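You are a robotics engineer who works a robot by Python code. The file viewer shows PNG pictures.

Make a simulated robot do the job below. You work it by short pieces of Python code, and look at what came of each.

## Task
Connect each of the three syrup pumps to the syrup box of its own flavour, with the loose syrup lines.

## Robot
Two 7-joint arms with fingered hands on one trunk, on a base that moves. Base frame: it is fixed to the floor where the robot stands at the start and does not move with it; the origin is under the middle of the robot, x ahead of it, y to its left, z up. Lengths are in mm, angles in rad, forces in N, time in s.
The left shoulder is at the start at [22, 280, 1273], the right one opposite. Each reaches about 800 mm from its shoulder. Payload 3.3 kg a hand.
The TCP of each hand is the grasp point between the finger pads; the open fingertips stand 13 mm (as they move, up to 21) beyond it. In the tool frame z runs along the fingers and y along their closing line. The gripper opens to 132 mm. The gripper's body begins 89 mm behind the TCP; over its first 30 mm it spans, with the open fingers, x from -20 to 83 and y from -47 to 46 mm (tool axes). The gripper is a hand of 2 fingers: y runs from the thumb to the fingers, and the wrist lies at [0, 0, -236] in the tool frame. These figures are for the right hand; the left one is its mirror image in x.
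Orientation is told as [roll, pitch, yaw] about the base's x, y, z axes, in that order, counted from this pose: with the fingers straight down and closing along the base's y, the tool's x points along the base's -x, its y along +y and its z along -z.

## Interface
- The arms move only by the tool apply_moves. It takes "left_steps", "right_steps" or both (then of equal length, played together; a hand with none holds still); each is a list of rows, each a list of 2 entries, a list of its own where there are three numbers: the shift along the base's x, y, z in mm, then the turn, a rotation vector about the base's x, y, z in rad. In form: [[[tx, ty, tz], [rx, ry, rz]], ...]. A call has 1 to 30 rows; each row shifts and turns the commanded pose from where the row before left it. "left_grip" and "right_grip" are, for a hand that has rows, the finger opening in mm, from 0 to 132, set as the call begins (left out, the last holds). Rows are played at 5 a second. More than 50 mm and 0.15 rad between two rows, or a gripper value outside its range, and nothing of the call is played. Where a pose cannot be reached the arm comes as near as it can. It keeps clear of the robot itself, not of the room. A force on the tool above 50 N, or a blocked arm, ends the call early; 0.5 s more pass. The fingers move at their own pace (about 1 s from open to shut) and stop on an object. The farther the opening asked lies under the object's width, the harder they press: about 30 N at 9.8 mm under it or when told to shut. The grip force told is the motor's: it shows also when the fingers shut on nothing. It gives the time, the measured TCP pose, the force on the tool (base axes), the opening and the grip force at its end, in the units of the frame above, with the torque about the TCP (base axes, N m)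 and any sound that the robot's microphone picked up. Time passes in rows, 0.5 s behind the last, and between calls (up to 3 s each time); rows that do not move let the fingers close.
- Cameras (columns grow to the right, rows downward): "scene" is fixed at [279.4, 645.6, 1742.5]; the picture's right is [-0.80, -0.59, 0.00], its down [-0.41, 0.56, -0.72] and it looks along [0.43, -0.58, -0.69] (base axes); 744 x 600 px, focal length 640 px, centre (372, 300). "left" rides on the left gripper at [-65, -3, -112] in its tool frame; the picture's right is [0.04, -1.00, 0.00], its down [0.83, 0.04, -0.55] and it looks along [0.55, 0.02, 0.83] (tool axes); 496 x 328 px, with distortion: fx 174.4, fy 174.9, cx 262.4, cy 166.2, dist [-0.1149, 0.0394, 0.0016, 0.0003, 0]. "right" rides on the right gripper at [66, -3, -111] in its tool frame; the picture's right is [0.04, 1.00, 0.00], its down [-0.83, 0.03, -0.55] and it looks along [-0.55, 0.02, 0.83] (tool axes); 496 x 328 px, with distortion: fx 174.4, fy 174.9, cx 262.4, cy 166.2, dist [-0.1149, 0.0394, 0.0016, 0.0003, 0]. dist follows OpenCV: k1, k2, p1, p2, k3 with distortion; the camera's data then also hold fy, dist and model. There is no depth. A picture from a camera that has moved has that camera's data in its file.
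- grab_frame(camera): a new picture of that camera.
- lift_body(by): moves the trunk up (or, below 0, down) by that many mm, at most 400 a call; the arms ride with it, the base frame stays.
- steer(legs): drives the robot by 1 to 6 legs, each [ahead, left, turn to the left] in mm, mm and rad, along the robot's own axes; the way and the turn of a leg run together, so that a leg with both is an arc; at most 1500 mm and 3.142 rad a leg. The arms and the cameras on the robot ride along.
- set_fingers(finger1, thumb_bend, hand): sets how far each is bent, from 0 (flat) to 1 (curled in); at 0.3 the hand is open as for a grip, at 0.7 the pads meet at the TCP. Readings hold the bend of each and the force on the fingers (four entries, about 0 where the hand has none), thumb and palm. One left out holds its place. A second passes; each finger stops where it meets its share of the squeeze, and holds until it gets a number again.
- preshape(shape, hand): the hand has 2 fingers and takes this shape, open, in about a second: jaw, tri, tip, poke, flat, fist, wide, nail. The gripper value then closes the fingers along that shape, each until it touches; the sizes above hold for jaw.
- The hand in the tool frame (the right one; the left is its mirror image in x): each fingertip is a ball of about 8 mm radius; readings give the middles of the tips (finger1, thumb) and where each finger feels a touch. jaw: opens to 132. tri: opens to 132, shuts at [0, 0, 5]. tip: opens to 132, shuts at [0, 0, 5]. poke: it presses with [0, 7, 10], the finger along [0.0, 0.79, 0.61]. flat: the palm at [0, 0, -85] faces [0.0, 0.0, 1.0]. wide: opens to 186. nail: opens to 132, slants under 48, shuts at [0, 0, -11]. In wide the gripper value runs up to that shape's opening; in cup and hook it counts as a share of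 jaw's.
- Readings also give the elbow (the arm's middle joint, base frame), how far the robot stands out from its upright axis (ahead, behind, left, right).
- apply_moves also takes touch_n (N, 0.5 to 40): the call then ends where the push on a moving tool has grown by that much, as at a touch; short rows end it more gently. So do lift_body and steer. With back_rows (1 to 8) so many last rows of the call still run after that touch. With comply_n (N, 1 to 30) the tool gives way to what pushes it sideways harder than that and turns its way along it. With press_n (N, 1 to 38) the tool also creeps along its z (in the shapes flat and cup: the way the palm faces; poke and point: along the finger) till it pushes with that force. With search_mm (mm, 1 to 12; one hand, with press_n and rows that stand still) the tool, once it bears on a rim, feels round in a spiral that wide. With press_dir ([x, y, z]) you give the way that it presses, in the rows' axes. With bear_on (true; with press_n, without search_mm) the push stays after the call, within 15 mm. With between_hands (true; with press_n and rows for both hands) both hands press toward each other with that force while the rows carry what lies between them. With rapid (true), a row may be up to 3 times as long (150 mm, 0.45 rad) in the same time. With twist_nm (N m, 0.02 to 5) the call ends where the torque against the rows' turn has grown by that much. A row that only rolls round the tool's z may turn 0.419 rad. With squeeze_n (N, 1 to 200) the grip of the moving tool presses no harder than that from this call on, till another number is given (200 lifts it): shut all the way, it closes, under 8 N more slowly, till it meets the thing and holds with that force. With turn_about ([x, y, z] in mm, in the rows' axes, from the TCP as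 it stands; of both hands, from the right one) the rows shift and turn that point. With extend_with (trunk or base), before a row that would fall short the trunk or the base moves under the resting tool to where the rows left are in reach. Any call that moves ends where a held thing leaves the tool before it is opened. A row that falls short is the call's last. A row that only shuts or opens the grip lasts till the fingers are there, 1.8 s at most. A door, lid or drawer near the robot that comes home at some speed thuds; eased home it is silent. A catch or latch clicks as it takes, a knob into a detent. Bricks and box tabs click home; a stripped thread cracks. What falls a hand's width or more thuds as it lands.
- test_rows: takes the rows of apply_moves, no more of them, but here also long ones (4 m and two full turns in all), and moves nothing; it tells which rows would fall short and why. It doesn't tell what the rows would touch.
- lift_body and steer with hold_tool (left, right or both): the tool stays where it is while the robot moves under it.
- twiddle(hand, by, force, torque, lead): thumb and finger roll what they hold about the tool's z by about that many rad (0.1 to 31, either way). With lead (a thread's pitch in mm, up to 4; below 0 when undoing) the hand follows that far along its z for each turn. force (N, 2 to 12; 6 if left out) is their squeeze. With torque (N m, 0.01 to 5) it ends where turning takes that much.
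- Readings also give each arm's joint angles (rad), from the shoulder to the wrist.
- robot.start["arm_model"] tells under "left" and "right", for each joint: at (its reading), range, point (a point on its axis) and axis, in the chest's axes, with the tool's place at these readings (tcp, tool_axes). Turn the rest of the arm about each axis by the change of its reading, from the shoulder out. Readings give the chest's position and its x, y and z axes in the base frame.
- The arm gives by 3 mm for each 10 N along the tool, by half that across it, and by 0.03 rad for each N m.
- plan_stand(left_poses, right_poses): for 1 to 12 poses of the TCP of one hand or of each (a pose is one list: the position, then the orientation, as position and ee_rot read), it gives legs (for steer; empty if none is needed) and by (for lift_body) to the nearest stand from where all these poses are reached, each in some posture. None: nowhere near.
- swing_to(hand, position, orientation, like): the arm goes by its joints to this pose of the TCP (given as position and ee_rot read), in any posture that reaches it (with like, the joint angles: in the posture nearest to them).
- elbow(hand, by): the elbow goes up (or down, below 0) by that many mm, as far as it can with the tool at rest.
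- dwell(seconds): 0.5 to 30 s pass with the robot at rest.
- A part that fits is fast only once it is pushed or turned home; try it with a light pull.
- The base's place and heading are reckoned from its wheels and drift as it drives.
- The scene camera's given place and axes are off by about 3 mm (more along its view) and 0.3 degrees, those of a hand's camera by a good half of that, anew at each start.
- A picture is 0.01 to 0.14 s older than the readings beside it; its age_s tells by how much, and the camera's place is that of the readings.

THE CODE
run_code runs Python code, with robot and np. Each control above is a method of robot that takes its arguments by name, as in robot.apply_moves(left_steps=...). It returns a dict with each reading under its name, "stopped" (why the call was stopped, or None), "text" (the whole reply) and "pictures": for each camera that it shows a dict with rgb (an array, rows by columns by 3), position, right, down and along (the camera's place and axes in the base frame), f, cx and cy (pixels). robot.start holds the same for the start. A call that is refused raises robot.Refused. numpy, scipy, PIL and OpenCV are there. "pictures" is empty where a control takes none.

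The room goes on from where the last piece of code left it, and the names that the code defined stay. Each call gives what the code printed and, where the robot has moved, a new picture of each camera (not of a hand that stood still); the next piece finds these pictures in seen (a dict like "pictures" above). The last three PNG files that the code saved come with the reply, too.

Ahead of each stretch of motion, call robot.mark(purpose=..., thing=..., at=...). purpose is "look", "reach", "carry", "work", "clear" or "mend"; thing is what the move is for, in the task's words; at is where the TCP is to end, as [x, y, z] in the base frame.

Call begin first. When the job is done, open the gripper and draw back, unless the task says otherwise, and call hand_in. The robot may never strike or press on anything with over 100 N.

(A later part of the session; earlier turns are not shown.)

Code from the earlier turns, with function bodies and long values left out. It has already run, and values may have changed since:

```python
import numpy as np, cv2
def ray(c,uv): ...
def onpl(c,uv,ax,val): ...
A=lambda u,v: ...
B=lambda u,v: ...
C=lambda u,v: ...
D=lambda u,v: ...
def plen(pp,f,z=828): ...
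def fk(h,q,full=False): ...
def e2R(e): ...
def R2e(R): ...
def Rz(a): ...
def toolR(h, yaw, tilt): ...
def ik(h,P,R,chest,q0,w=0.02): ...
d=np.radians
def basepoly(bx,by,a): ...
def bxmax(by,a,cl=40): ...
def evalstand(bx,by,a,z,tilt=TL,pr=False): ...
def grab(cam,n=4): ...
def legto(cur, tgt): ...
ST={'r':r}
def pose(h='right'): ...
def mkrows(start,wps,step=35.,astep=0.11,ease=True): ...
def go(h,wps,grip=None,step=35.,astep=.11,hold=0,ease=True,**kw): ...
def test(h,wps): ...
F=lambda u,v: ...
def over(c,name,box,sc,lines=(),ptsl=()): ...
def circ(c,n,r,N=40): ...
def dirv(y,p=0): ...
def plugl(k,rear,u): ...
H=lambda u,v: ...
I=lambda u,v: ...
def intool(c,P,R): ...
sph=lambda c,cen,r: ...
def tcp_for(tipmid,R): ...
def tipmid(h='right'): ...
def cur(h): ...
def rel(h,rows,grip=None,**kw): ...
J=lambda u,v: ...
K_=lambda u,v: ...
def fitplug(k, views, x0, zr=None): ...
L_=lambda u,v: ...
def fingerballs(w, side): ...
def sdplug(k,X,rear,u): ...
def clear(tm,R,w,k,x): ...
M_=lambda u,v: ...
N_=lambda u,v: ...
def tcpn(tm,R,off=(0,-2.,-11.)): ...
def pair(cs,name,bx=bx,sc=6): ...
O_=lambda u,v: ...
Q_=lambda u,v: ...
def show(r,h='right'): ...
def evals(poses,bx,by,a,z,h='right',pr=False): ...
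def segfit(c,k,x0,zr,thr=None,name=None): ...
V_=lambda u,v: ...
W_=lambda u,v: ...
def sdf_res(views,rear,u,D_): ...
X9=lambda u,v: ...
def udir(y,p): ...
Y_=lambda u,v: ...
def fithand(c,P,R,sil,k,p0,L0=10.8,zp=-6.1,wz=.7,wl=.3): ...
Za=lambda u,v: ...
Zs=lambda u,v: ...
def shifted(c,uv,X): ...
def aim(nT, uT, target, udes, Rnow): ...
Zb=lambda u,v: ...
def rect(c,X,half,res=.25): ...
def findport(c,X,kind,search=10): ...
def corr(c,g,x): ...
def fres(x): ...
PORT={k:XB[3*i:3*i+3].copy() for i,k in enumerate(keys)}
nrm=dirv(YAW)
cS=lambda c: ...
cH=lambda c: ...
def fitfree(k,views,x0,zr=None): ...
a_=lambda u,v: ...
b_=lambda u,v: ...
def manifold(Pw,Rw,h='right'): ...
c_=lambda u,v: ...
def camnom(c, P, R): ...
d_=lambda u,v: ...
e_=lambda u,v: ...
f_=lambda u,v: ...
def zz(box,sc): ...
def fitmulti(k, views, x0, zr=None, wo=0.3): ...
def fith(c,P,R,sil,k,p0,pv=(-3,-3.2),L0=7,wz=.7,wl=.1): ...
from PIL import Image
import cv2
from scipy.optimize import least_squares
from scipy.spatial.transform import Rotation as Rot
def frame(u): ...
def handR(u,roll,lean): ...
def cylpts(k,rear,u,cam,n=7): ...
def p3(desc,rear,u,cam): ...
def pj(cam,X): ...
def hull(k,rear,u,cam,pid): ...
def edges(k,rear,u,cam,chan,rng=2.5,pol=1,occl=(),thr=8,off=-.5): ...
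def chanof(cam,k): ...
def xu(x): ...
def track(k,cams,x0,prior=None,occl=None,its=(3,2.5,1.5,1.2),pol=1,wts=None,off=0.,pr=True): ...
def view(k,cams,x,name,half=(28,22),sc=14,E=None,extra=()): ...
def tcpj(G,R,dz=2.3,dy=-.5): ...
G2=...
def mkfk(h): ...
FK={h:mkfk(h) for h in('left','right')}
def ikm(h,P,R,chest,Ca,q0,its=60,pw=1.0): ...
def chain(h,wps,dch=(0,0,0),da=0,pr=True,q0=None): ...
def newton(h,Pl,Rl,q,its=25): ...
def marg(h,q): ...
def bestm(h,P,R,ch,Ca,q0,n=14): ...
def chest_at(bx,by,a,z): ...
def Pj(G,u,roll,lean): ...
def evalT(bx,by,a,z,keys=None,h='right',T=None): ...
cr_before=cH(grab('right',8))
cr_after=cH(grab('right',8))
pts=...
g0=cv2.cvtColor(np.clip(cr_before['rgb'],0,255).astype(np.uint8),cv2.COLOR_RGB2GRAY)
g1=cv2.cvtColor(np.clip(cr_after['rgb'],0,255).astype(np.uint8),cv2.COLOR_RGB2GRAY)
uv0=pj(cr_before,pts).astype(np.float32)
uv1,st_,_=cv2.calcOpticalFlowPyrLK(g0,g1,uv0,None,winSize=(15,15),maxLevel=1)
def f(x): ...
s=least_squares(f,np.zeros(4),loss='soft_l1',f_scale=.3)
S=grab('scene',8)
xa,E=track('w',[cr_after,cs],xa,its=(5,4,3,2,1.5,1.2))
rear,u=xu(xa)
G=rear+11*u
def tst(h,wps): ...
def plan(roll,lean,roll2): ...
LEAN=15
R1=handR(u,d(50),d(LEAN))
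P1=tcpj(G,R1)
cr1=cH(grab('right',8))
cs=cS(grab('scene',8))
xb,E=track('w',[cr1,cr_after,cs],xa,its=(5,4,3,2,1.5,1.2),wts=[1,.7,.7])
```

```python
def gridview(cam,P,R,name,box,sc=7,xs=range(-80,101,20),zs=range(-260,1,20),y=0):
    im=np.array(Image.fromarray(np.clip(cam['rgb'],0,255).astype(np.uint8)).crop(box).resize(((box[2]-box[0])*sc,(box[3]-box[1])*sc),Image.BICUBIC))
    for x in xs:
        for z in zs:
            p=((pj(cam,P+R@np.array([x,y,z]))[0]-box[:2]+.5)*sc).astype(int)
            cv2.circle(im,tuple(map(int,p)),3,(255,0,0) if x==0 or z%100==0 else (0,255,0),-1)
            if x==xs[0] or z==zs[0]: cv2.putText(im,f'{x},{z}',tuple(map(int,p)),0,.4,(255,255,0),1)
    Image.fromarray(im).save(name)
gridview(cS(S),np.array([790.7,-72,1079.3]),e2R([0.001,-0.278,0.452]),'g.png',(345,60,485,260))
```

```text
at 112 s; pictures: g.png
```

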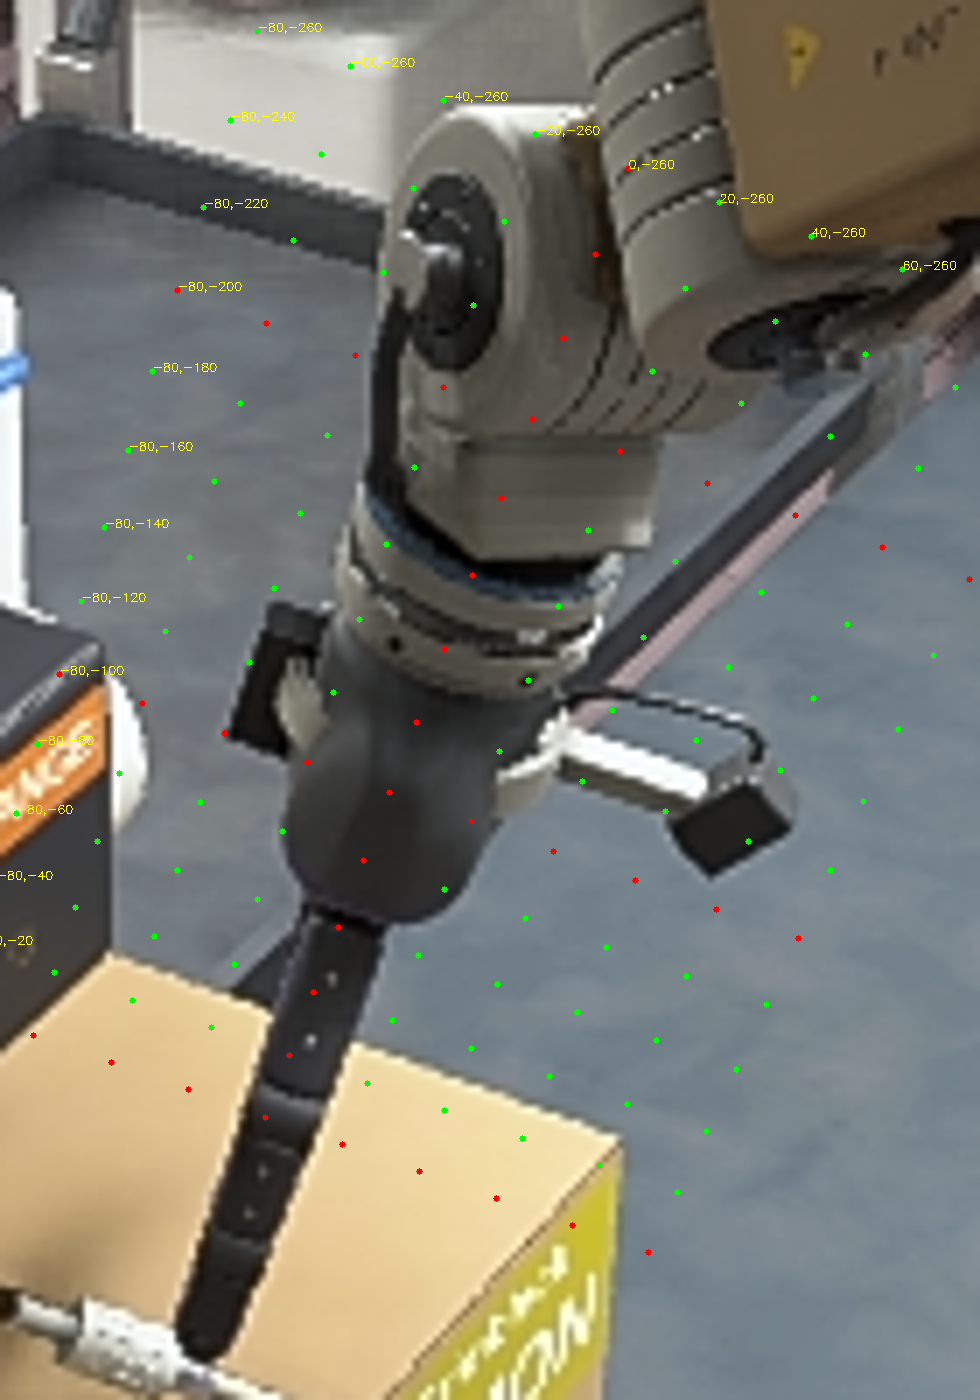

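```python
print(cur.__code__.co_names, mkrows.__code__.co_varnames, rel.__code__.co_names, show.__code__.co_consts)
P,R=pose(); print(P,cur('right')[0], P1-30*R1[:,2], np.round(np.degrees(Rot.from_matrix(R@R1.T).as_rotvec()),2))
# allow a small common offset between this view and the others
def track2(k,cams,x0,offsd=.8,**kw):
    """first cam is the reference; the others get a free small offset"""
    x,E=track(k,cams,x0,pr=False,**kw)
    n=len(cams); wts=kw.get('wts') or [1]*n
    def res(y):
        r=[]
        for j,(c,e) in enumerate(zip(cams,E)):
            if not e: continue
            xx=y[:5].copy()
            if j: xx[:3]+=y[2+3*j:5+3*j]
            uv=pj(c,p3([q[0] for q in e],*xu(xx),c)); r+=list(wts[j]*((uv-np.array([q[1] for q in e]))*np.array([q[2] for q in e])).sum(1)/.3)
        r+=list(y[5:]/offsd*2)
        if kw.get('prior'): r+=list(kw['prior'](y[:5]))
        return np.array(r)
    s=least_squares(res,np.r_[x,np.zeros(3*(n-1))],loss='soft_l1'); x=s.x[:5]
    print('rear',np.round(x[:3],1),'yaw,pitch',np.round(np.degrees(x[3:]),1),'offs',np.round(s.x[5:],1),'n',[len(e) for e in E]); return x,E
xb,E=track2('w',[cr1,cr_after,cs],xb,its=(2,1.5,1.2),wts=[1,1,.6]); view('w',[cr1],xb,'b.png',E=E,half=(30,30),sc=14)
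rear,u=xu(xb); G=rear+11*u; print('G in tool',R.T@(G-P),'u in tool',R.T@u)
```

```text
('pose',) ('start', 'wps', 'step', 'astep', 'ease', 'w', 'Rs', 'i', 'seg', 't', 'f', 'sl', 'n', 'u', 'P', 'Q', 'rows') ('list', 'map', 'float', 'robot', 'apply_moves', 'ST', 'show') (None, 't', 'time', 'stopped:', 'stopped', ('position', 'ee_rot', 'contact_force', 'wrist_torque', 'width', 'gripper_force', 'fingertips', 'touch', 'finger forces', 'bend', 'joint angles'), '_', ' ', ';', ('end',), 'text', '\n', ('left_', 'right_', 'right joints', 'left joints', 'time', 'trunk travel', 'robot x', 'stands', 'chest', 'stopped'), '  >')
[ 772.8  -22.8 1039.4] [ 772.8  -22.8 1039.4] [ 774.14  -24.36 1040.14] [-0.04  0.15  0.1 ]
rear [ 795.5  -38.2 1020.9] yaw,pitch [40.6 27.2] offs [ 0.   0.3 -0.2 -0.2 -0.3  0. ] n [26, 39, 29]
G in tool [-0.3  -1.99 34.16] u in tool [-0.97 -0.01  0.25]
at 112 s; pictures: b.png
```

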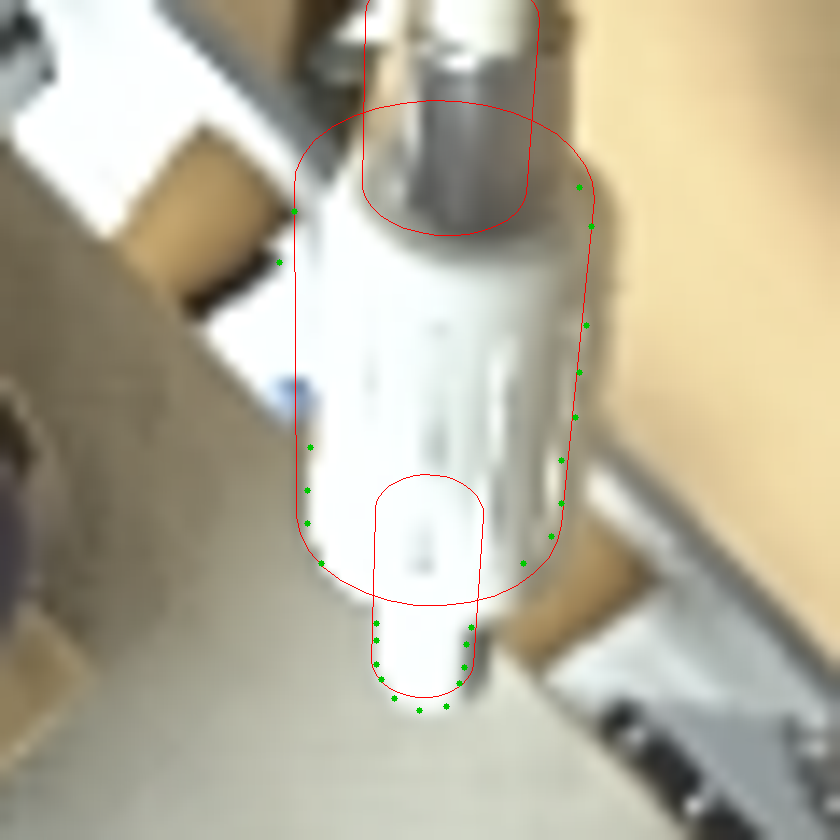

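```python
def delta(r,h='right',rr=17.1):
    t=r.get(h+'_touch'); f=np.array(r[h+'_fingertips'])
    try:
        t=np.array(t,float); v=t-f; return np.round(v[:,2]/np.linalg.norm(v,axis=1)*rr,1), np.round(v[:,0]/np.linalg.norm(v,axis=1)*rr,1)
    except Exception as e: return None,t
P,R=pose(); Pg=P+R@np.array([-.8,-1.0,31.0])
go('right',[(Pg,R)],step=20)
r=rel('right',[([0,0,0],[0,0,0])],grip=0,squeeze_n=200)
dl=delta(r); print('delta',dl)
ok=dl[0] is not None and -3.2<np.mean(dl[0])<1.2 and r['right_gripper_force']>15
if ok:
    ut=R.T@u; gt=np.array([0,-.3,2.8])
    R2=handR(nrm,d(85),d(LEAN)); G2=PORT['pO']-nrm*(31+8); P2=G2-R2@gt
    um=(u*.6+nrm*.4); um/=np.linalg.norm(um); Rm=handR(um,d(76),d(LEAN)); Pm=(G*.5+G2*.5+[0,0,4])-Rm@gt
    robot.mark(purpose='carry',thing='white plug of the orange line',at=P2.tolist())
    r=go('right',[(Pm,Rm),(P2,R2)],step=25,astep=.13); print('delta',delta(r))
    c2=cH(grab('right',4)); cs=cS(grab('scene',4)); P,R=pose(); uu=R@ut
    x0=np.r_[P+R@gt-11*uu,np.arctan2(uu[1],uu[0]),np.arcsin(uu[2])]
    view('w',[c2,cs],x0,'b.png',half=(36,36),sc=10,extra=[circ(PORT['pO'],nrm,4.2)])
```

```text
t 113.4 stopped: None
  position [801.3, -29.4, 1028.0];  ee_rot [-1.002, -0.624, 0.957];  contact_force [-0.2, 0.7, 0.1];  wrist_torque [0.01, 0.0, -0.02];  width 45.8;  gripper_force 0.0;  fingertips [[-0.1, 30.7, 5.0], [0.0, -31.0, 4.3]];  finger forces [0.1, 0.0, 0.0, 0.0, 0.0, 0.0];  bend [0.56, 0.56];  joint angles [0.641, 1.965, -2.389, 1.997, 0.614, -1.182, 0.18];
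t 115.5 stopped: None
  position [800.3, -31.5, 1027.0];  ee_rot [-1.001, -0.626, 0.954];  contact_force [0.5, 1.4, 0.0];  wrist_torque [0.03, 0.0, -0.02];  width 15.6;  gripper_force 30.5;  fingertips [[0.1, 13.3, 4.0], [-0.2, -13.8, 3.2]];  touch [[-0.7, 8.0, 2.7], [-0.2, -9.5, 2.5]];  finger forces [27.8, 0.0, 0.0, 0.1, 27.4, 0.0];  bend [0.68, 0.65];  joint angles [0.648, 1.967, -2.391, 1.995, 0.604, -1.18, 0.185];
delta (array([-4. , -2.7]), array([-2.5,  0. ]))
at 116 s; pictures: scene, right
```

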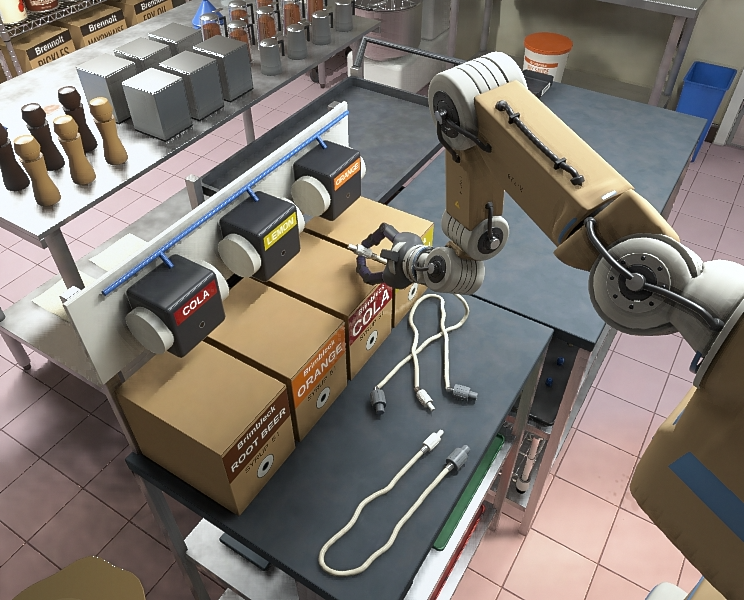

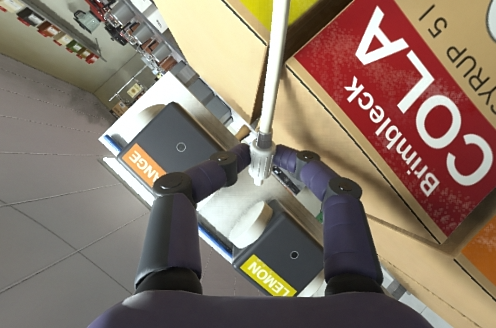

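```python
ca=seen['right']; cb=grab('right',4)
P,R=pose(); ut=R.T@u; gt=np.array([0,-.3,1.0]); uu=R@ut
x0=np.r_[P+R@gt-11*uu,np.arctan2(uu[1],uu[0]),np.arcsin(uu[2])]
view('w',[camnom(ca,P,R),camnom(cb,P,R)],x0,'b.png',half=(32,32),sc=12,extra=[P+R@np.array([[0,13.3,4],[0,-13.8,3.2]])])
print(ca.get('age_s'),cb.get('age_s'))
```

```text
Traceback (most recent call last):
  File "code102", line 5, in <module>
    view('w',[camnom(ca,P,R),camnom(cb,P,R)],x0,'b.png',half=(32,32),sc=12,extra=[P+R@np.array([[0,13.3,4],[0,-13.8,3.2]])])
                                                                                    ~^~~~~~~~~~~~~~~~~~~~~~~~~~~~~~~~~~~~~
ValueError: matmul: Input operand 1 has a mismatch in its core dimension 0, with gufunc signature (n?,k),(k,m?)->(n?,m?) (size 2 is different from 3)
at 116 s; pictures: none, as the robot has not moved
```

```python
cb=grab('right',2)
view('w',[camnom(ca,P,R),camnom(cb,P,R)],x0,'b.png',half=(32,32),sc=12,extra=[P+np.array([[0,13.3,4],[0,-13.8,3.2]])@R.T])
```

```text
at 116 s; pictures: b.png
```

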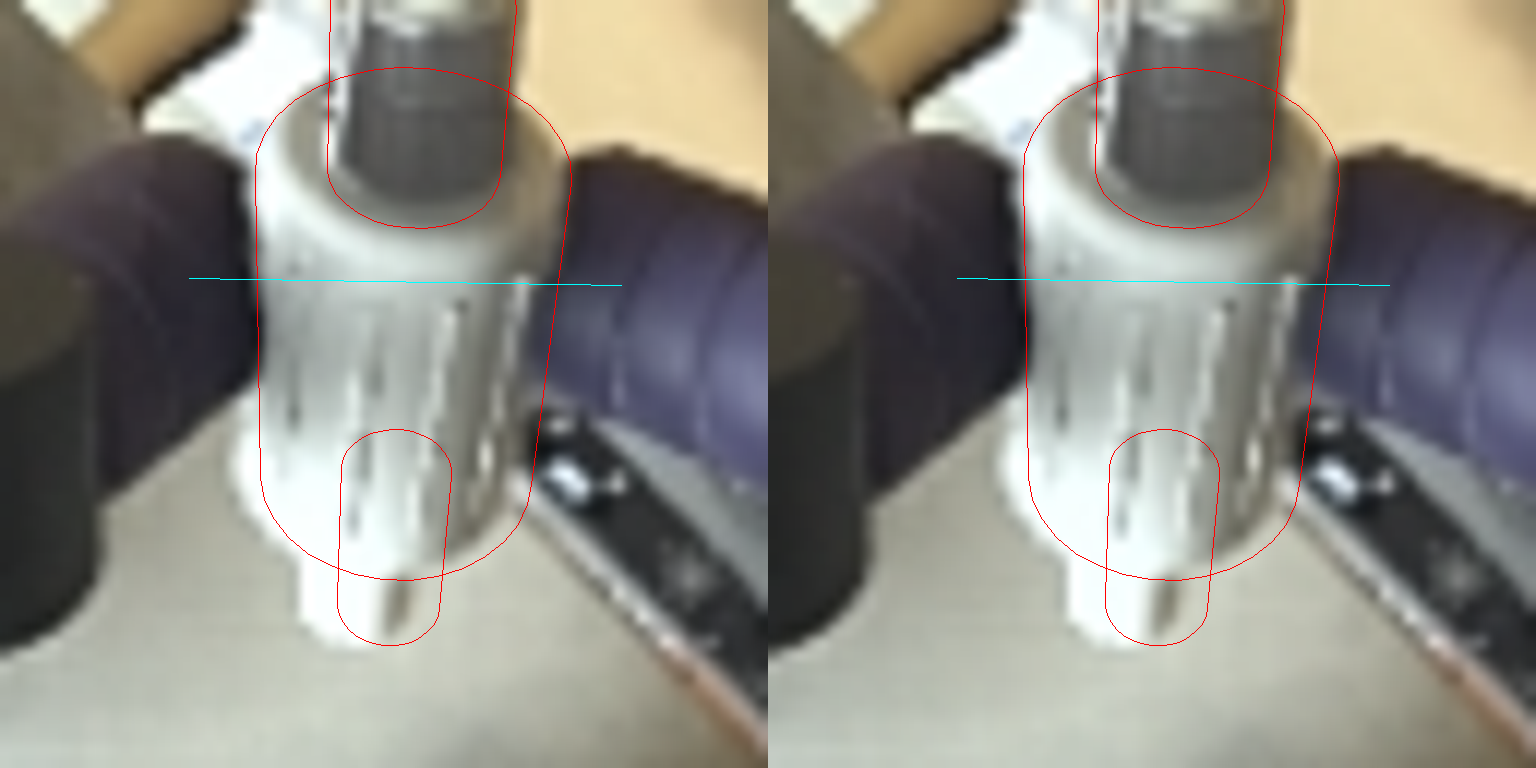

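```python
P,R=pose()
robot.mark(purpose='mend',thing='white plug of the orange line',at=(P-1.8*R[:,2]).tolist())
r=rel('right',[((-1.8*R[:,2]).tolist(),[0,0,0])],grip=25)
P,R=pose(); c3=camnom(grab('right',6),P,R); cs=cS(grab('scene',6))
ft=np.array(r['right_fingertips'])
view('w',[c3,cs],xb,'b.png',half=(32,32),sc=12,extra=[P+ft@R.T])
print('G in tool',R.T@(G-P))
```

```text
t 116.2 stopped: None
  position [799.1, -30.6, 1027.6];  ee_rot [-1.0, -0.625, 0.956];  contact_force [0.8, -0.5, 0.0];  wrist_torque [0.0, -0.01, 0.0];  width 20.8;  gripper_force 0.2;  fingertips [[-0.3, 15.9, 5.0], [-1.2, -18.2, 5.0]];  finger forces [0.1, 0.1, 0.1, 0.0, 0.0, 0.1];  bend [0.65, 0.63];  joint angles [0.609, 1.95, -2.377, 1.998, 0.614, -1.192, 0.202];
G in tool [-0.02 -0.35  4.34]
at 117 s; pictures: scene, right, b.png
```

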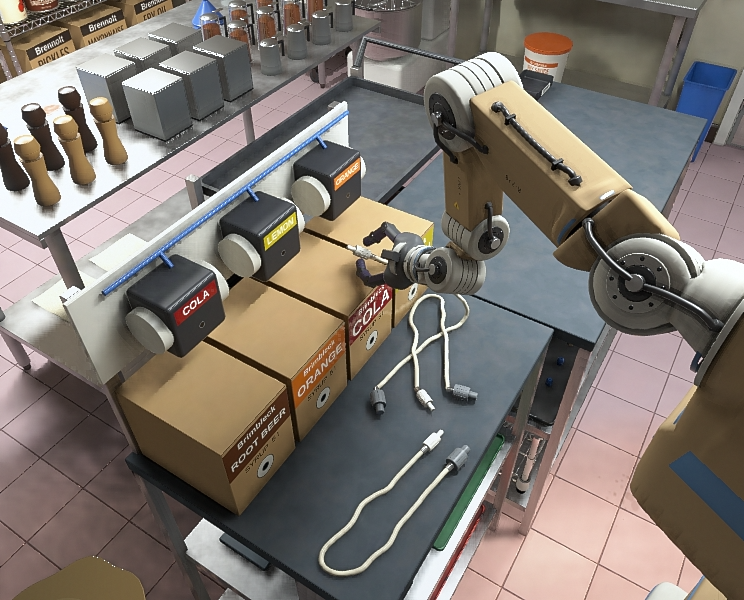

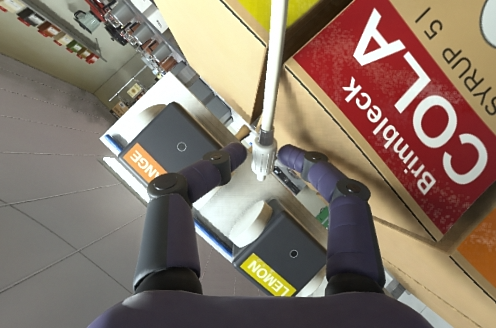

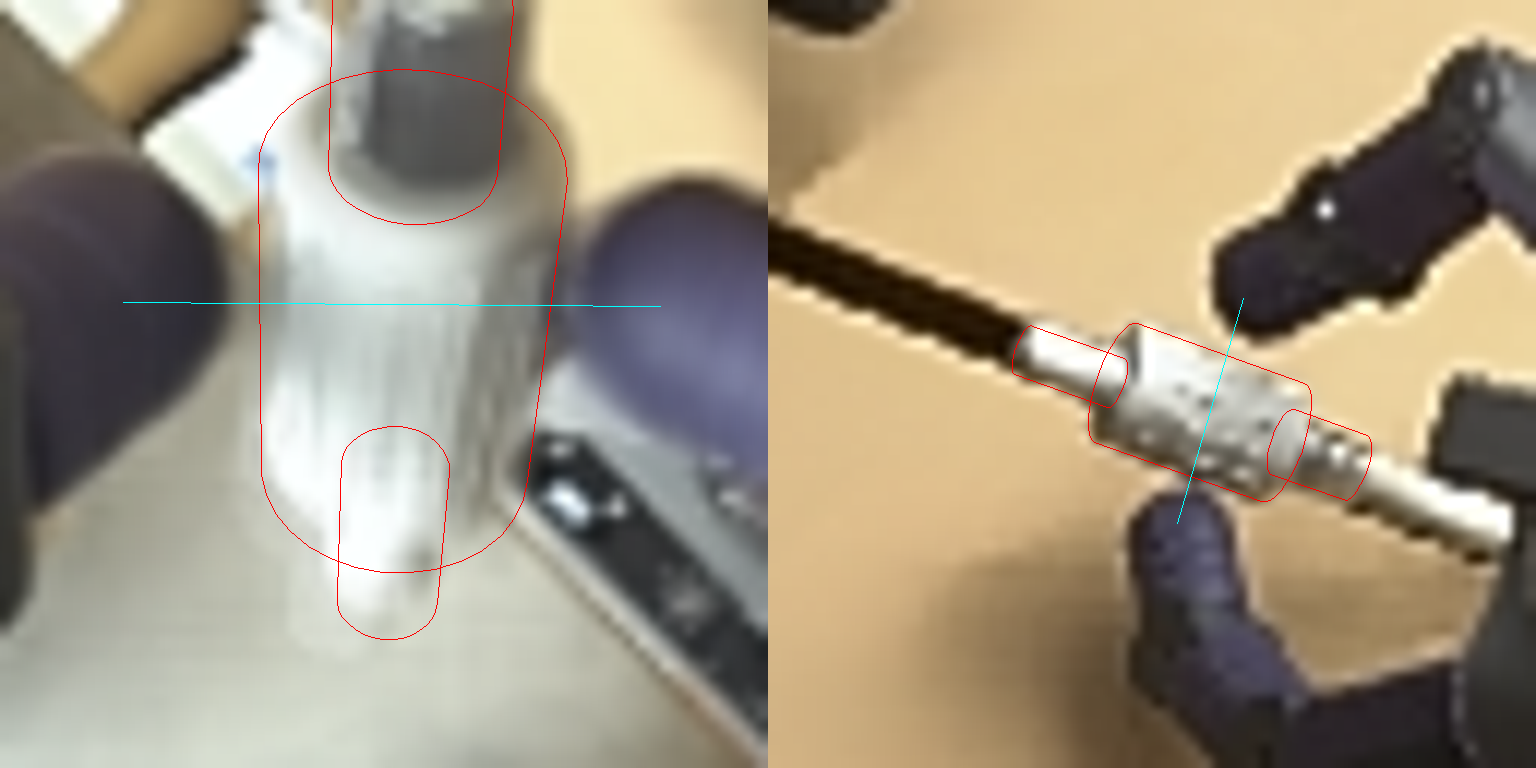

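```python
c3=camnom(grab('right',6),P,R); cs=cS(grab('scene',6))
xc,E=track('w',[c3,cs],xb,its=(3,2.5,2,1.5),wts=[1,.6])
view('w',[c3,cs],xc,'b.png',half=(32,32),sc=12,E=E,extra=[P+np.array([[0,20.3,5],[0,-20.7,4.4]])@R.T])
rear,u=xu(xc); G=rear+11*u;print('G in tool',R.T@(G-P),R.T@u)
```

```text
rear [ 800.   -41.3 1014.4] yaw,pitch [47.4 37. ] sd [1.28 0.45 0.91] [2.4  1.75] n [23, 33] rms 0.52
G in tool [3.43 0.4  9.83] [-0.99 -0.08  0.07]
at 117 s; pictures: b.png
```

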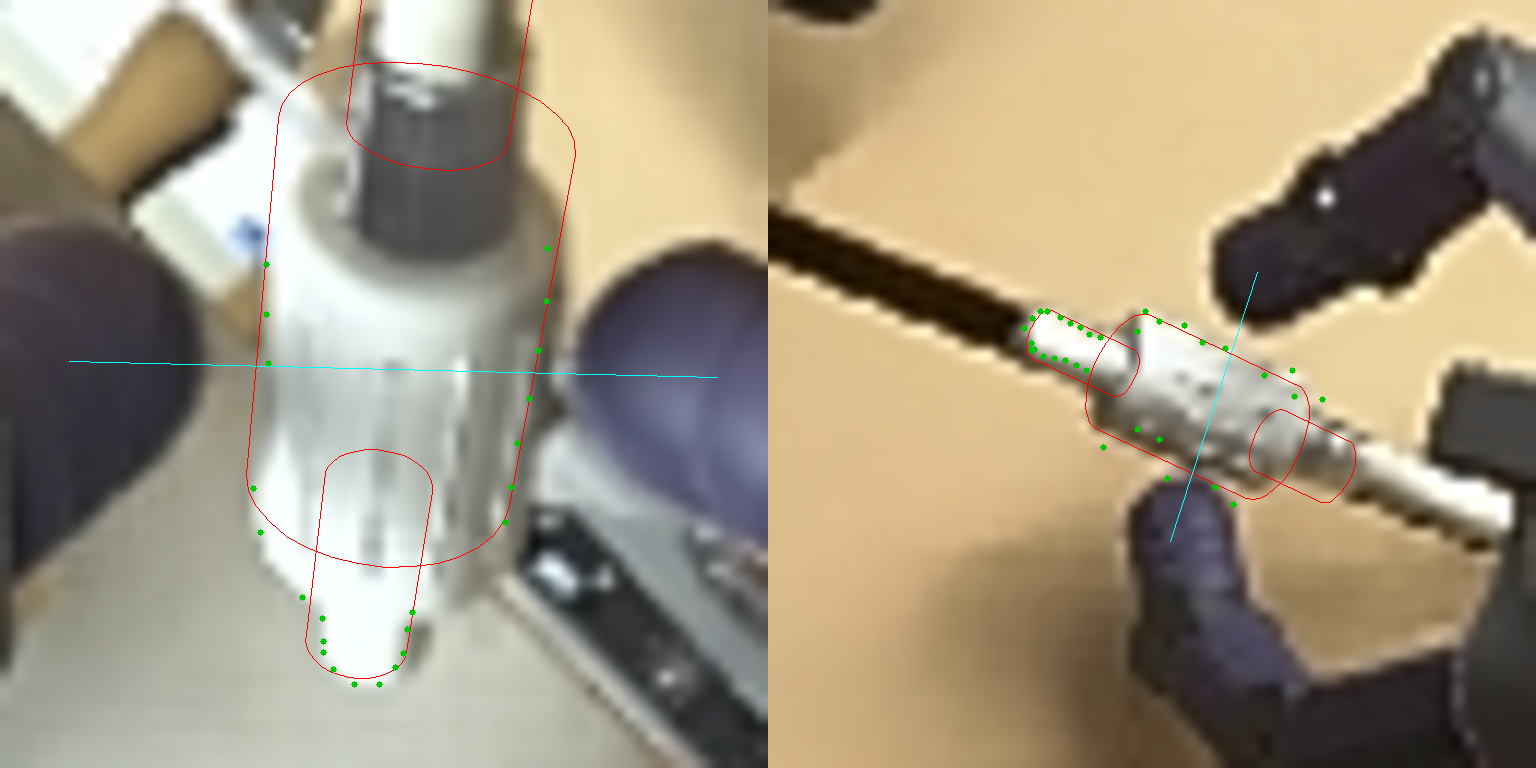

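```python
def unz(k,c,x,half,sc,pts,j=0):
    rear,u=xu(x); m=pj(c,rear+20*u)[0]; x0,y0=int(m[0]-half[0]),int(m[1]-half[1])
    return (np.array(pts,float)-[j*2*half[0]*sc,0])/sc-.5+[x0,y0]
def fitpts(k,obs,x0,prior=None,sd0=(15,15,15,.4,.4)):
    """obs: (cam, part, pts, weight): pts lie on outline of part 0 body,1 nose,2 ferrule"""
    def res(x):
        r=[]
        for c,pid,pts,w in obs:
            h=hull(k,*xu(x),c,pid); r+=[w*cv2.pointPolygonTest(h,(float(p[0]),float(p[1])),True)/.3 for p in pts]
        r+=list((x-x0)/np.array(sd0))
        if prior: r+=list(prior(x))
        return np.array(r)
    s=least_squares(lambda y:res(x0+y*[1,1,1,.03,.03]),np.zeros(5)+.01,loss='soft_l1',diff_step=None,jac=lambda y:np.column_stack([(res(x0+(y+.1*e)*[1,1,1,.03,.03])-res(x0+(y-.1*e)*[1,1,1,.03,.03]))/.2 for e in np.eye(5)]))
    x=x0+s.x*[1,1,1,.03,.03]; sd=np.sqrt(np.diag(np.linalg.inv(s.jac.T@s.jac)))*[1,1,1,1.72,1.72]
    print('rear',np.round(x[:3],1),'yaw,pitch',np.round(np.degrees(x[3:]),1),'sd',np.round(sd,1),'res px',np.round(s.fun[:-5]*.3,1)); return x
U=lambda c,p,j=0:unz('w',c,xc,(32,32),12,p,j)
obs=[(c3,0,U(c3,[(268,265),(263,400),(255,520),(566,240),(546,430),(522,555),(300,595),(470,598)]),1),(c3,1,U(c3,[(372,688),(322,640),(428,640)]),1),(c3,2,U(c3,[(435,266),(357,200),(518,200)]),1),
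 (cs,1,U(cs,[(1022,335),(1075,318),(1055,368)],1),.7),(cs,0,U(cs,[(1150,312),(1280,365),(1105,425),(1220,478),(1300,470)],1),.7)]
xd=fitpts('w',obs,xb,sd0=(3,3,3,.05,.05))
view('w',[c3,cs],xd,'b.png',half=(32,32),sc=12,extra=[P+np.array([[0,20.3,5],[0,-20.7,4.4]])@R.T])
rear,u=xu(xd); G=rear+11*u;print('G in tool',R.T@(G-P),R.T@u)
```

```text
rear [ 794.3  -38.4 1018.7] yaw,pitch [38.8 29.1] sd [0.7 0.2 0.2 0.6 0.5] res px [-0.1  0.1 -0.   1.2 -0.2 -0.4 -0.4  0.4  0.1 -0.  -0.2  0.   1.1 -0.2 -0.4 -0.6  0.5 -0.4 -0.4  0.4  0.3  0.1]
G in tool [2.02 0.69 4.32] [-0.97 -0.05  0.26]
at 117 s; pictures: b.png
```

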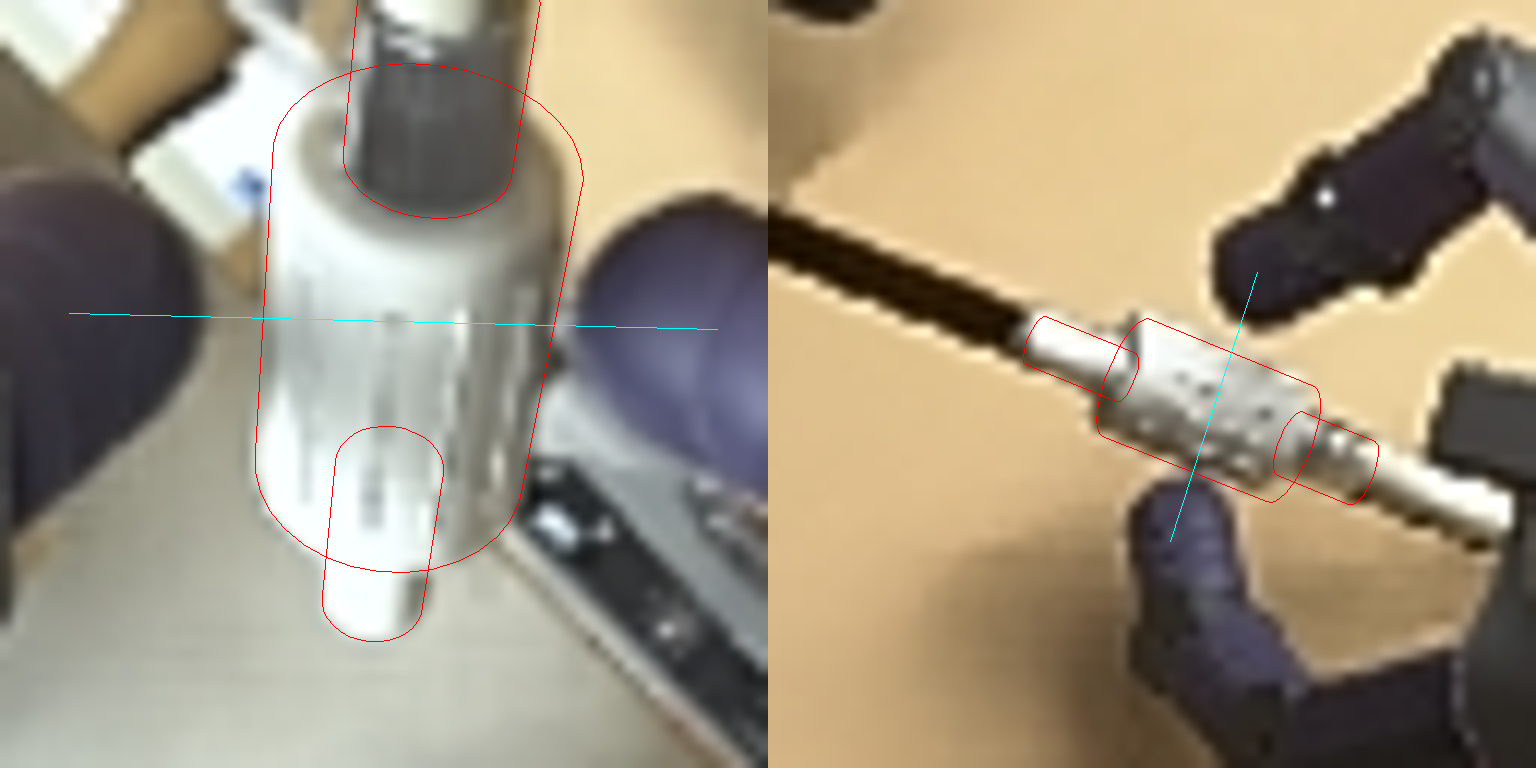

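```python
robot.mark(purpose='reach',thing='white plug of the orange line',at=P.tolist())
r=rel('right',[([0,0,0],[0,0,0])],grip=0,squeeze_n=26)
dl=delta(r,rr=13.8); print('delta',dl)
ok=dl[0] is not None and -2.6<np.mean(dl[0])<1.5 and r['right_gripper_force']>15
P,R=pose(); c4=camnom(r['pictures']['right'] if 'right' in r['pictures'] else grab('right',1),P,R)
if ok:
    ut=R.T@u; gt=np.array([0,-.3,3.6+np.mean(dl[0])]); UG=13
    R2=handR(nrm,d(85),d(LEAN)); G2=PORT['pO']-nrm*(42-UG+8); P2=G2-R2@gt
    um=(u*.6+nrm*.4); um/=np.linalg.norm(um); Rm=handR(um,d(76),d(LEAN)); Pm=(G*.5+G2*.5+[0,0,4])-Rm@gt
    robot.mark(purpose='carry',thing='white plug of the orange line',at=P2.tolist())
    r=go('right',[(Pm,Rm),(P2,R2)],step=25,astep=.13); print('delta',delta(r,rr=13.8))
    P,R=pose(); c2=camnom(grab('right',2),P,R); cs=cS(grab('scene',2)); uu=R@ut
    x0=np.r_[P+R@gt-UG*uu,np.arctan2(uu[1],uu[0]),np.arcsin(uu[2])]
    view('w',[c2,cs],x0,'b.png',half=(32,32),sc=12,extra=[circ(PORT['pO'],nrm,4.2)])
```

```text
t 117.6 stopped: None
  position [798.5, -30.2, 1028.1];  ee_rot [-1.0, -0.624, 0.955];  contact_force [0.5, 0.8, -0.1];  wrist_torque [-0.03, 0.03, 0.05];  width 15.4;  gripper_force 25.6;  fingertips [[0.3, 14.4, 4.7], [0.5, -14.4, 4.0]];  touch [[-0.9, 9.4, 4.9], [0.0, -8.7, 5.2]];  finger forces [19.1, 0.1, 0.0, 0.0, 19.1, 0.0];  bend [0.67, 0.66];  joint angles [0.614, 1.953, -2.374, 1.998, 0.606, -1.189, 0.204];
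delta (array([0.5, 2.8]), array([-3.2, -1.2]))
at 118 s; pictures: scene, right
```

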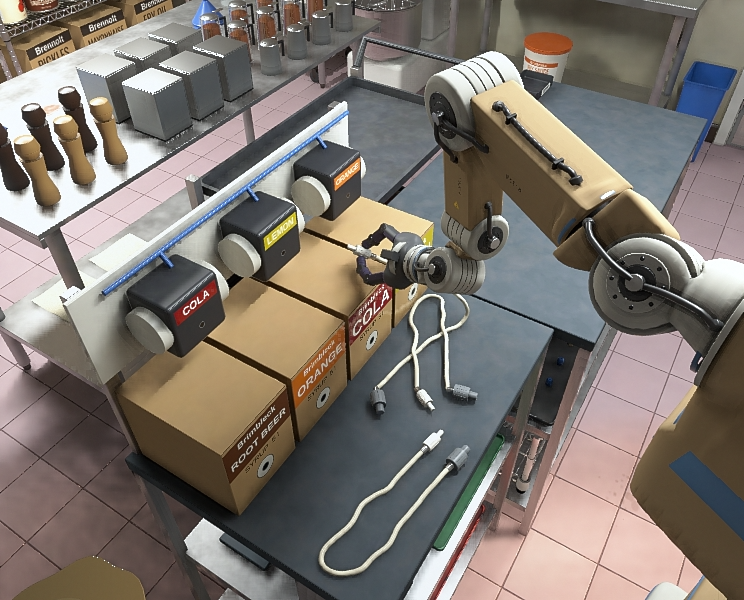

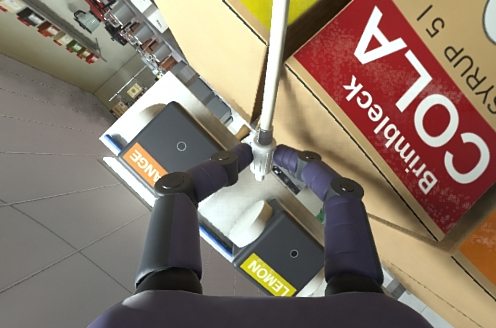

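```python
ca=camnom(grab('right',2),P,R); out=[]
for i in range(3):
    r=robot.dwell(seconds=.6); ST['r']=r; print(r['time'],r['right_fingertips'],r.get('right_touch'),r['right_finger forces'],r['right_gripper_force'],r['right_width'],delta(r,rr=13.8))
cb=camnom(grab('right',2),P,R)
view('w',[ca,cb],xd,'b.png',half=(32,32),sc=12)
```

```text
118.2 [[0.3, 14.4, 4.7], [0.5, -14.4, 4.0]] [[-0.4, 9.3, 4.9], [-0.2, -8.2, 3.7]] [22.5, 0.0, 0.0, 0.0, 22.6, 0.0] 25.9 15.4 (array([ 0.5, -0.7]), array([-1.9, -1.5]))
118.8 [[0.3, 14.4, 4.7], [0.5, -14.4, 4.0]] [[-0.1, 9.0, 4.8], [0.1, -8.1, 4.0]] [22.3, 0.1, 0.1, 0.1, 22.6, 0.0] 25.9 15.4 (array([0.3, 0. ]), array([-1. , -0.9]))
119.4 [[0.3, 14.4, 4.7], [0.5, -14.4, 4.0]] [[0.5, 8.8, 5.2], [0.1, -9.1, 4.0]] [22.4, 0.0, 0.0, 0.1, 22.5, 0.0] 25.8 15.4 (array([1.2, 0. ]), array([ 0.5, -1. ]))
at 119 s; pictures: scene, b.png
```

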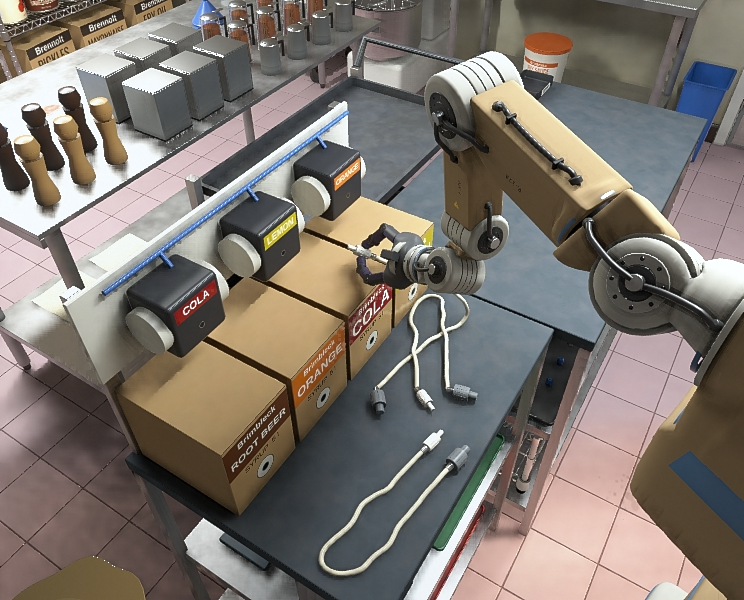

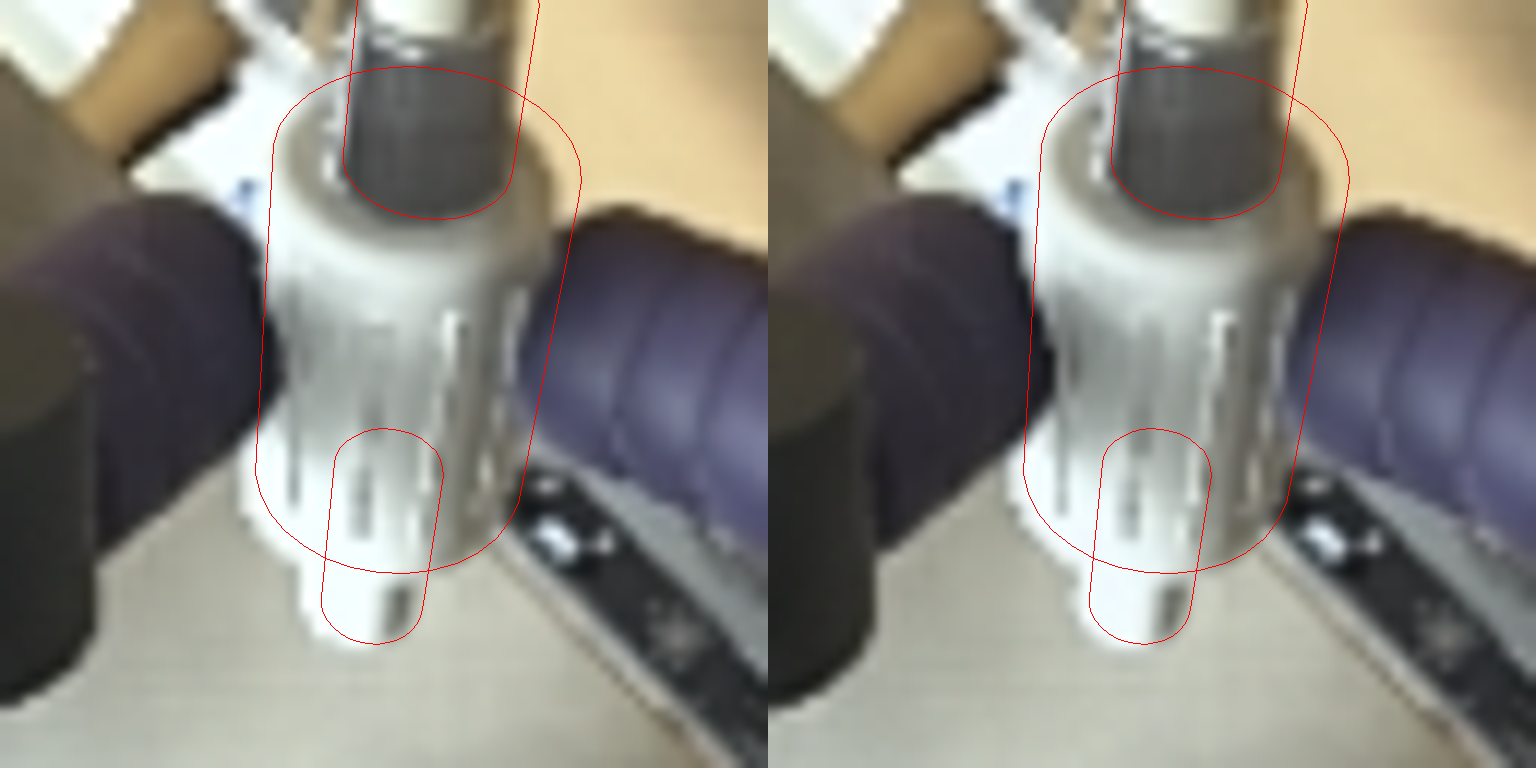

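```python
def alignR(R0,ut,udes):
    a=R0@ut; a/=np.linalg.norm(a); ax=np.cross(a,udes); s=np.linalg.norm(ax)
    return R0 if s<1e-9 else Rot.from_rotvec(ax/s*np.arctan2(s,a@udes)).as_matrix()@R0
ut=np.array([-.963,-.06,.26]); ut/=np.linalg.norm(ut); gt=np.array([0,0,4.6]); UG=13
P,R=pose(); u=R@ut; G=P+R@gt
R2=alignR(handR(nrm,d(85),d(LEAN)),ut,nrm); G2=PORT['pO']-nrm*(42-UG+8); P2=G2-R2@gt
um=(u*.6+nrm*.4); um/=np.linalg.norm(um); Rm=alignR(handR(um,d(76),d(LEAN)),ut,um); Pm=(G*.5+G2*.5+[0,0,4])-Rm@gt
t=tst('right',[(Pm,Rm),(P2,R2),(P2+25*nrm,R2)]); print(t)
if 'every row' in t:
    robot.mark(purpose='carry',thing='white plug of the orange line',at=P2.tolist())
    r=go('right',[(Pm,Rm),(P2,R2)],step=22,astep=.11); print('delta',delta(r,rr=13.8))
    P,R=pose(); c2=camnom(grab('right',2),P,R); cs=cS(grab('scene',2)); uu=R@ut
    x0=np.r_[P+R@gt-UG*uu,np.arctan2(uu[1],uu[0]),np.arcsin(uu[2])]
    view('w',[c2,cs],x0,'b.png',half=(32,32),sc=12,extra=[circ(PORT['pO'],nrm,4.2)])
```

```text
every row is in reach
t 122.3 stopped: None
  position [845.3, -92.9, 1079.6];  ee_rot [-1.472, 0.036, 0.355];  contact_force [-0.3, 0.6, -0.8];  wrist_torque [0.04, -0.06, 0.0];  width 15.2;  gripper_force 26.4;  fingertips [[0.3, 14.4, 4.7], [0.6, -12.7, 3.8]];  touch [[-0.1, 9.0, 4.7], [0.7, -7.5, 3.6]];  finger forces [22.6, 0.1, 0.0, 0.0, 22.1, 0.0];  bend [0.67, 0.66];  joint angles [2.353, 2.169, -2.351, 1.15, -0.658, -1.859, -0.651];
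delta (array([ 0. , -0.5]), array([-1. ,  0.3]))
at 123 s; pictures: scene, right, b.png
```

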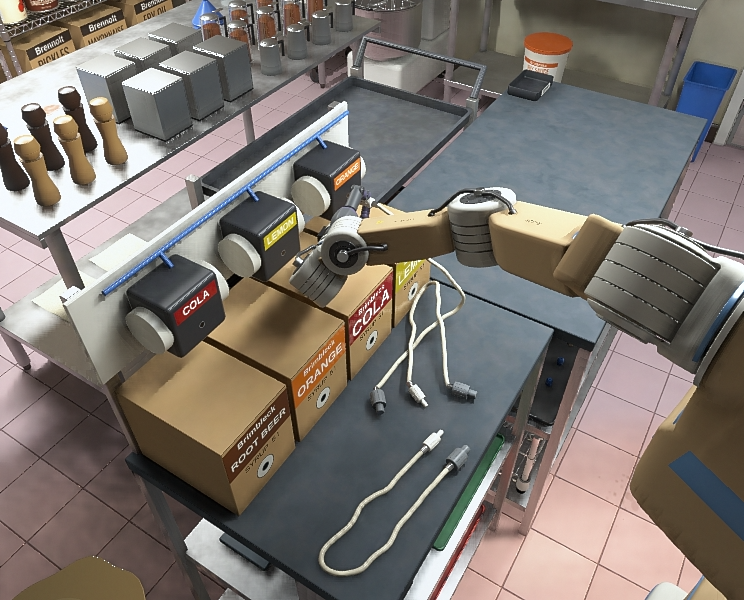

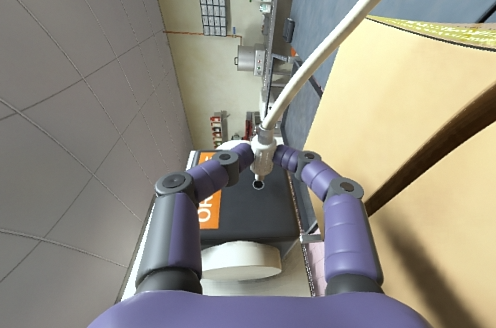

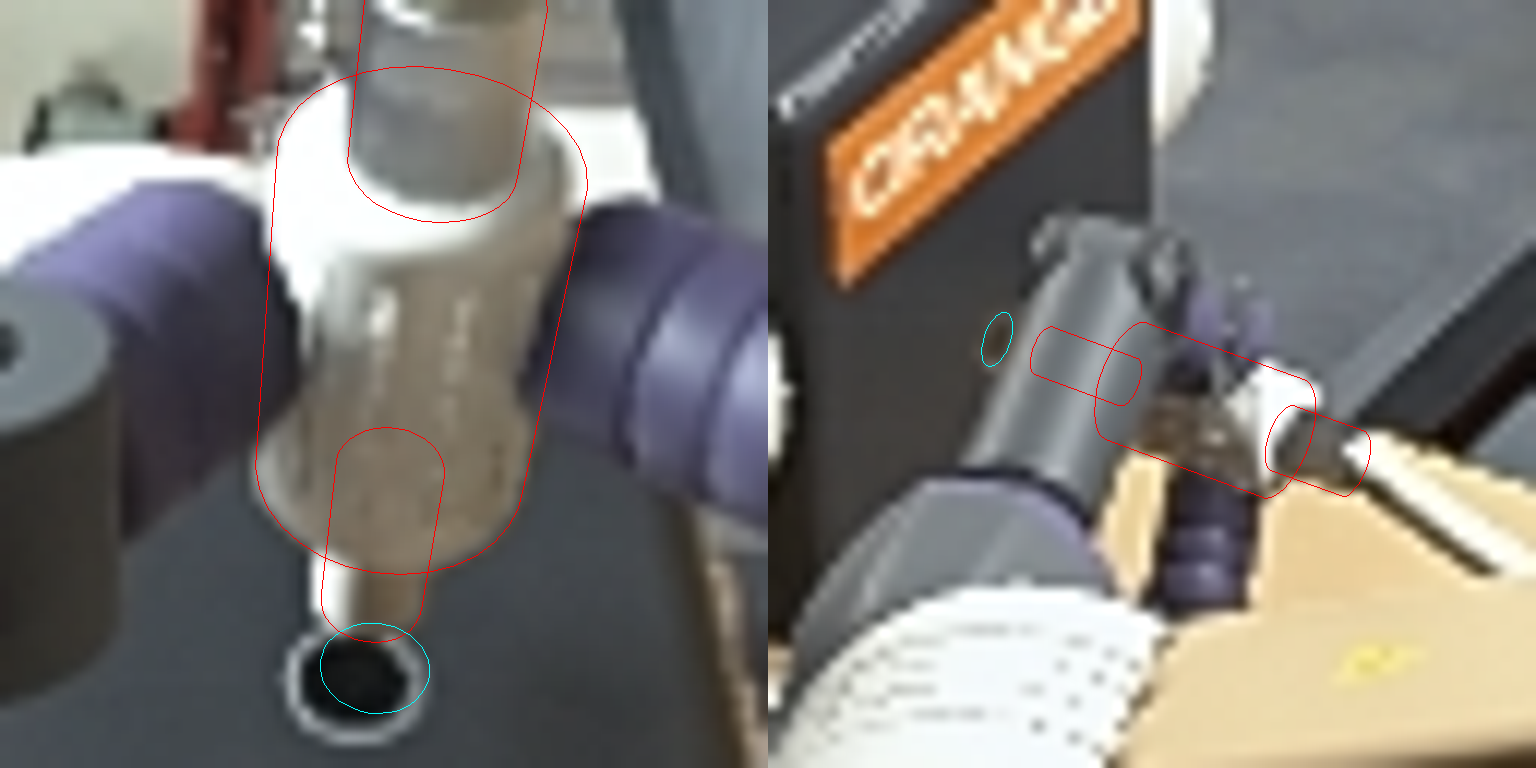

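```python
def armpts(h='right'):
    r=ST['r']; Ca=np.array(r['chest axes']); ch=np.array(r['chest position']); p,R_,Ps,As=FK[h](r[h+'_joint angles'])
    return ch+Ps@Ca, As@Ca, ch+Ca.T@p
Ps,As,pt=armpts(); print(np.round(Ps[3:]),np.round(As[3:],2),pt)
c2=camnom(grab('right',6),P,R)
U=lambda c,p,j=0:unz('w',c,x0,(32,32),12,p,j)
def gripprior(P,R,zb,yb=0,w=.5):
    def pr(x):
        rear,u=xu(x); a=R.T@(rear-P); b=R.T@u; q=a-b*a[0]/b[0]
        return [(q[2]-zb)/w,(q[1]-yb)/1.]
    return pr
obs=[(c2,0,U(c2,[(262,200),(250,470),(280,535),(525,490),(480,552),(572,190)]),1),(c2,1,U(c2,[(365,636),(312,590),(420,595)]),1),(c2,2,U(c2,[(440,205),(348,140),(522,140)]),1)]
xe=fitpts('w',obs,x0,prior=gripprior(P,R,4.1),sd0=(3,3,3,.06,.06))
def portfrom(c,uv,P0):
    o=np.array(c['position']); dd=np.array(ray(c,uv)[-1] if isinstance(ray(c,uv),tuple) else ray(c,uv)).ravel(); return o+dd*((P0-o)@nrm)/(dd@nrm)
pp=portfrom(c2,U(c2,[(355,683)])[0],PORT['pO']); lft=np.cross([0,0,1],nrm); F=np.array([nrm,lft,[0,0,1]])
rear,u=xu(xe); print('port',pp,F@(pp-PORT['pO']),'nose rel',F@(rear+42*u-pp),'dir',np.degrees(F@u)[1:],'u_tool',R.T@u,'rear tool',R.T@(rear-P))
view('w',[c2],xe,'b.png',half=(32,32),sc=14,extra=[circ(pp,nrm,4.2),circ(pp,nrm,5.2)])
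```

```text
[[ 568.    0. 1212.]
 [ 738.   88. 1155.]
 [ 766.  125. 1102.]
 [ 785.   74. 1096.]] [[ 0.38 -0.14  0.91]
 [ 0.47 -0.82 -0.33]
 [ 0.79  0.23  0.57]
 [ 0.34 -0.93 -0.1 ]] [ 847.05  -95.25 1077.74]
rear [ 832.5  -98.1 1079.5] yaw,pitch [6.1 0.3] sd [0.7 0.6 0.2 1.2 0.5] res px [-0.5 -0.  -0.6 -0.5 -0.4  0.8  0.6 -0.3 -0.1  0.1  0.3 -0.2 -0.1  0. ]
port [ 883.95  -92.58 1079.78] [-0.    1.41  1.63] nose rel [-9.78 -0.26 -0.01] dir [1.34 0.32] u_tool [-0.97 -0.06  0.24] rear tool [13.84  0.52  0.46]
at 124 s; pictures: b.png
```

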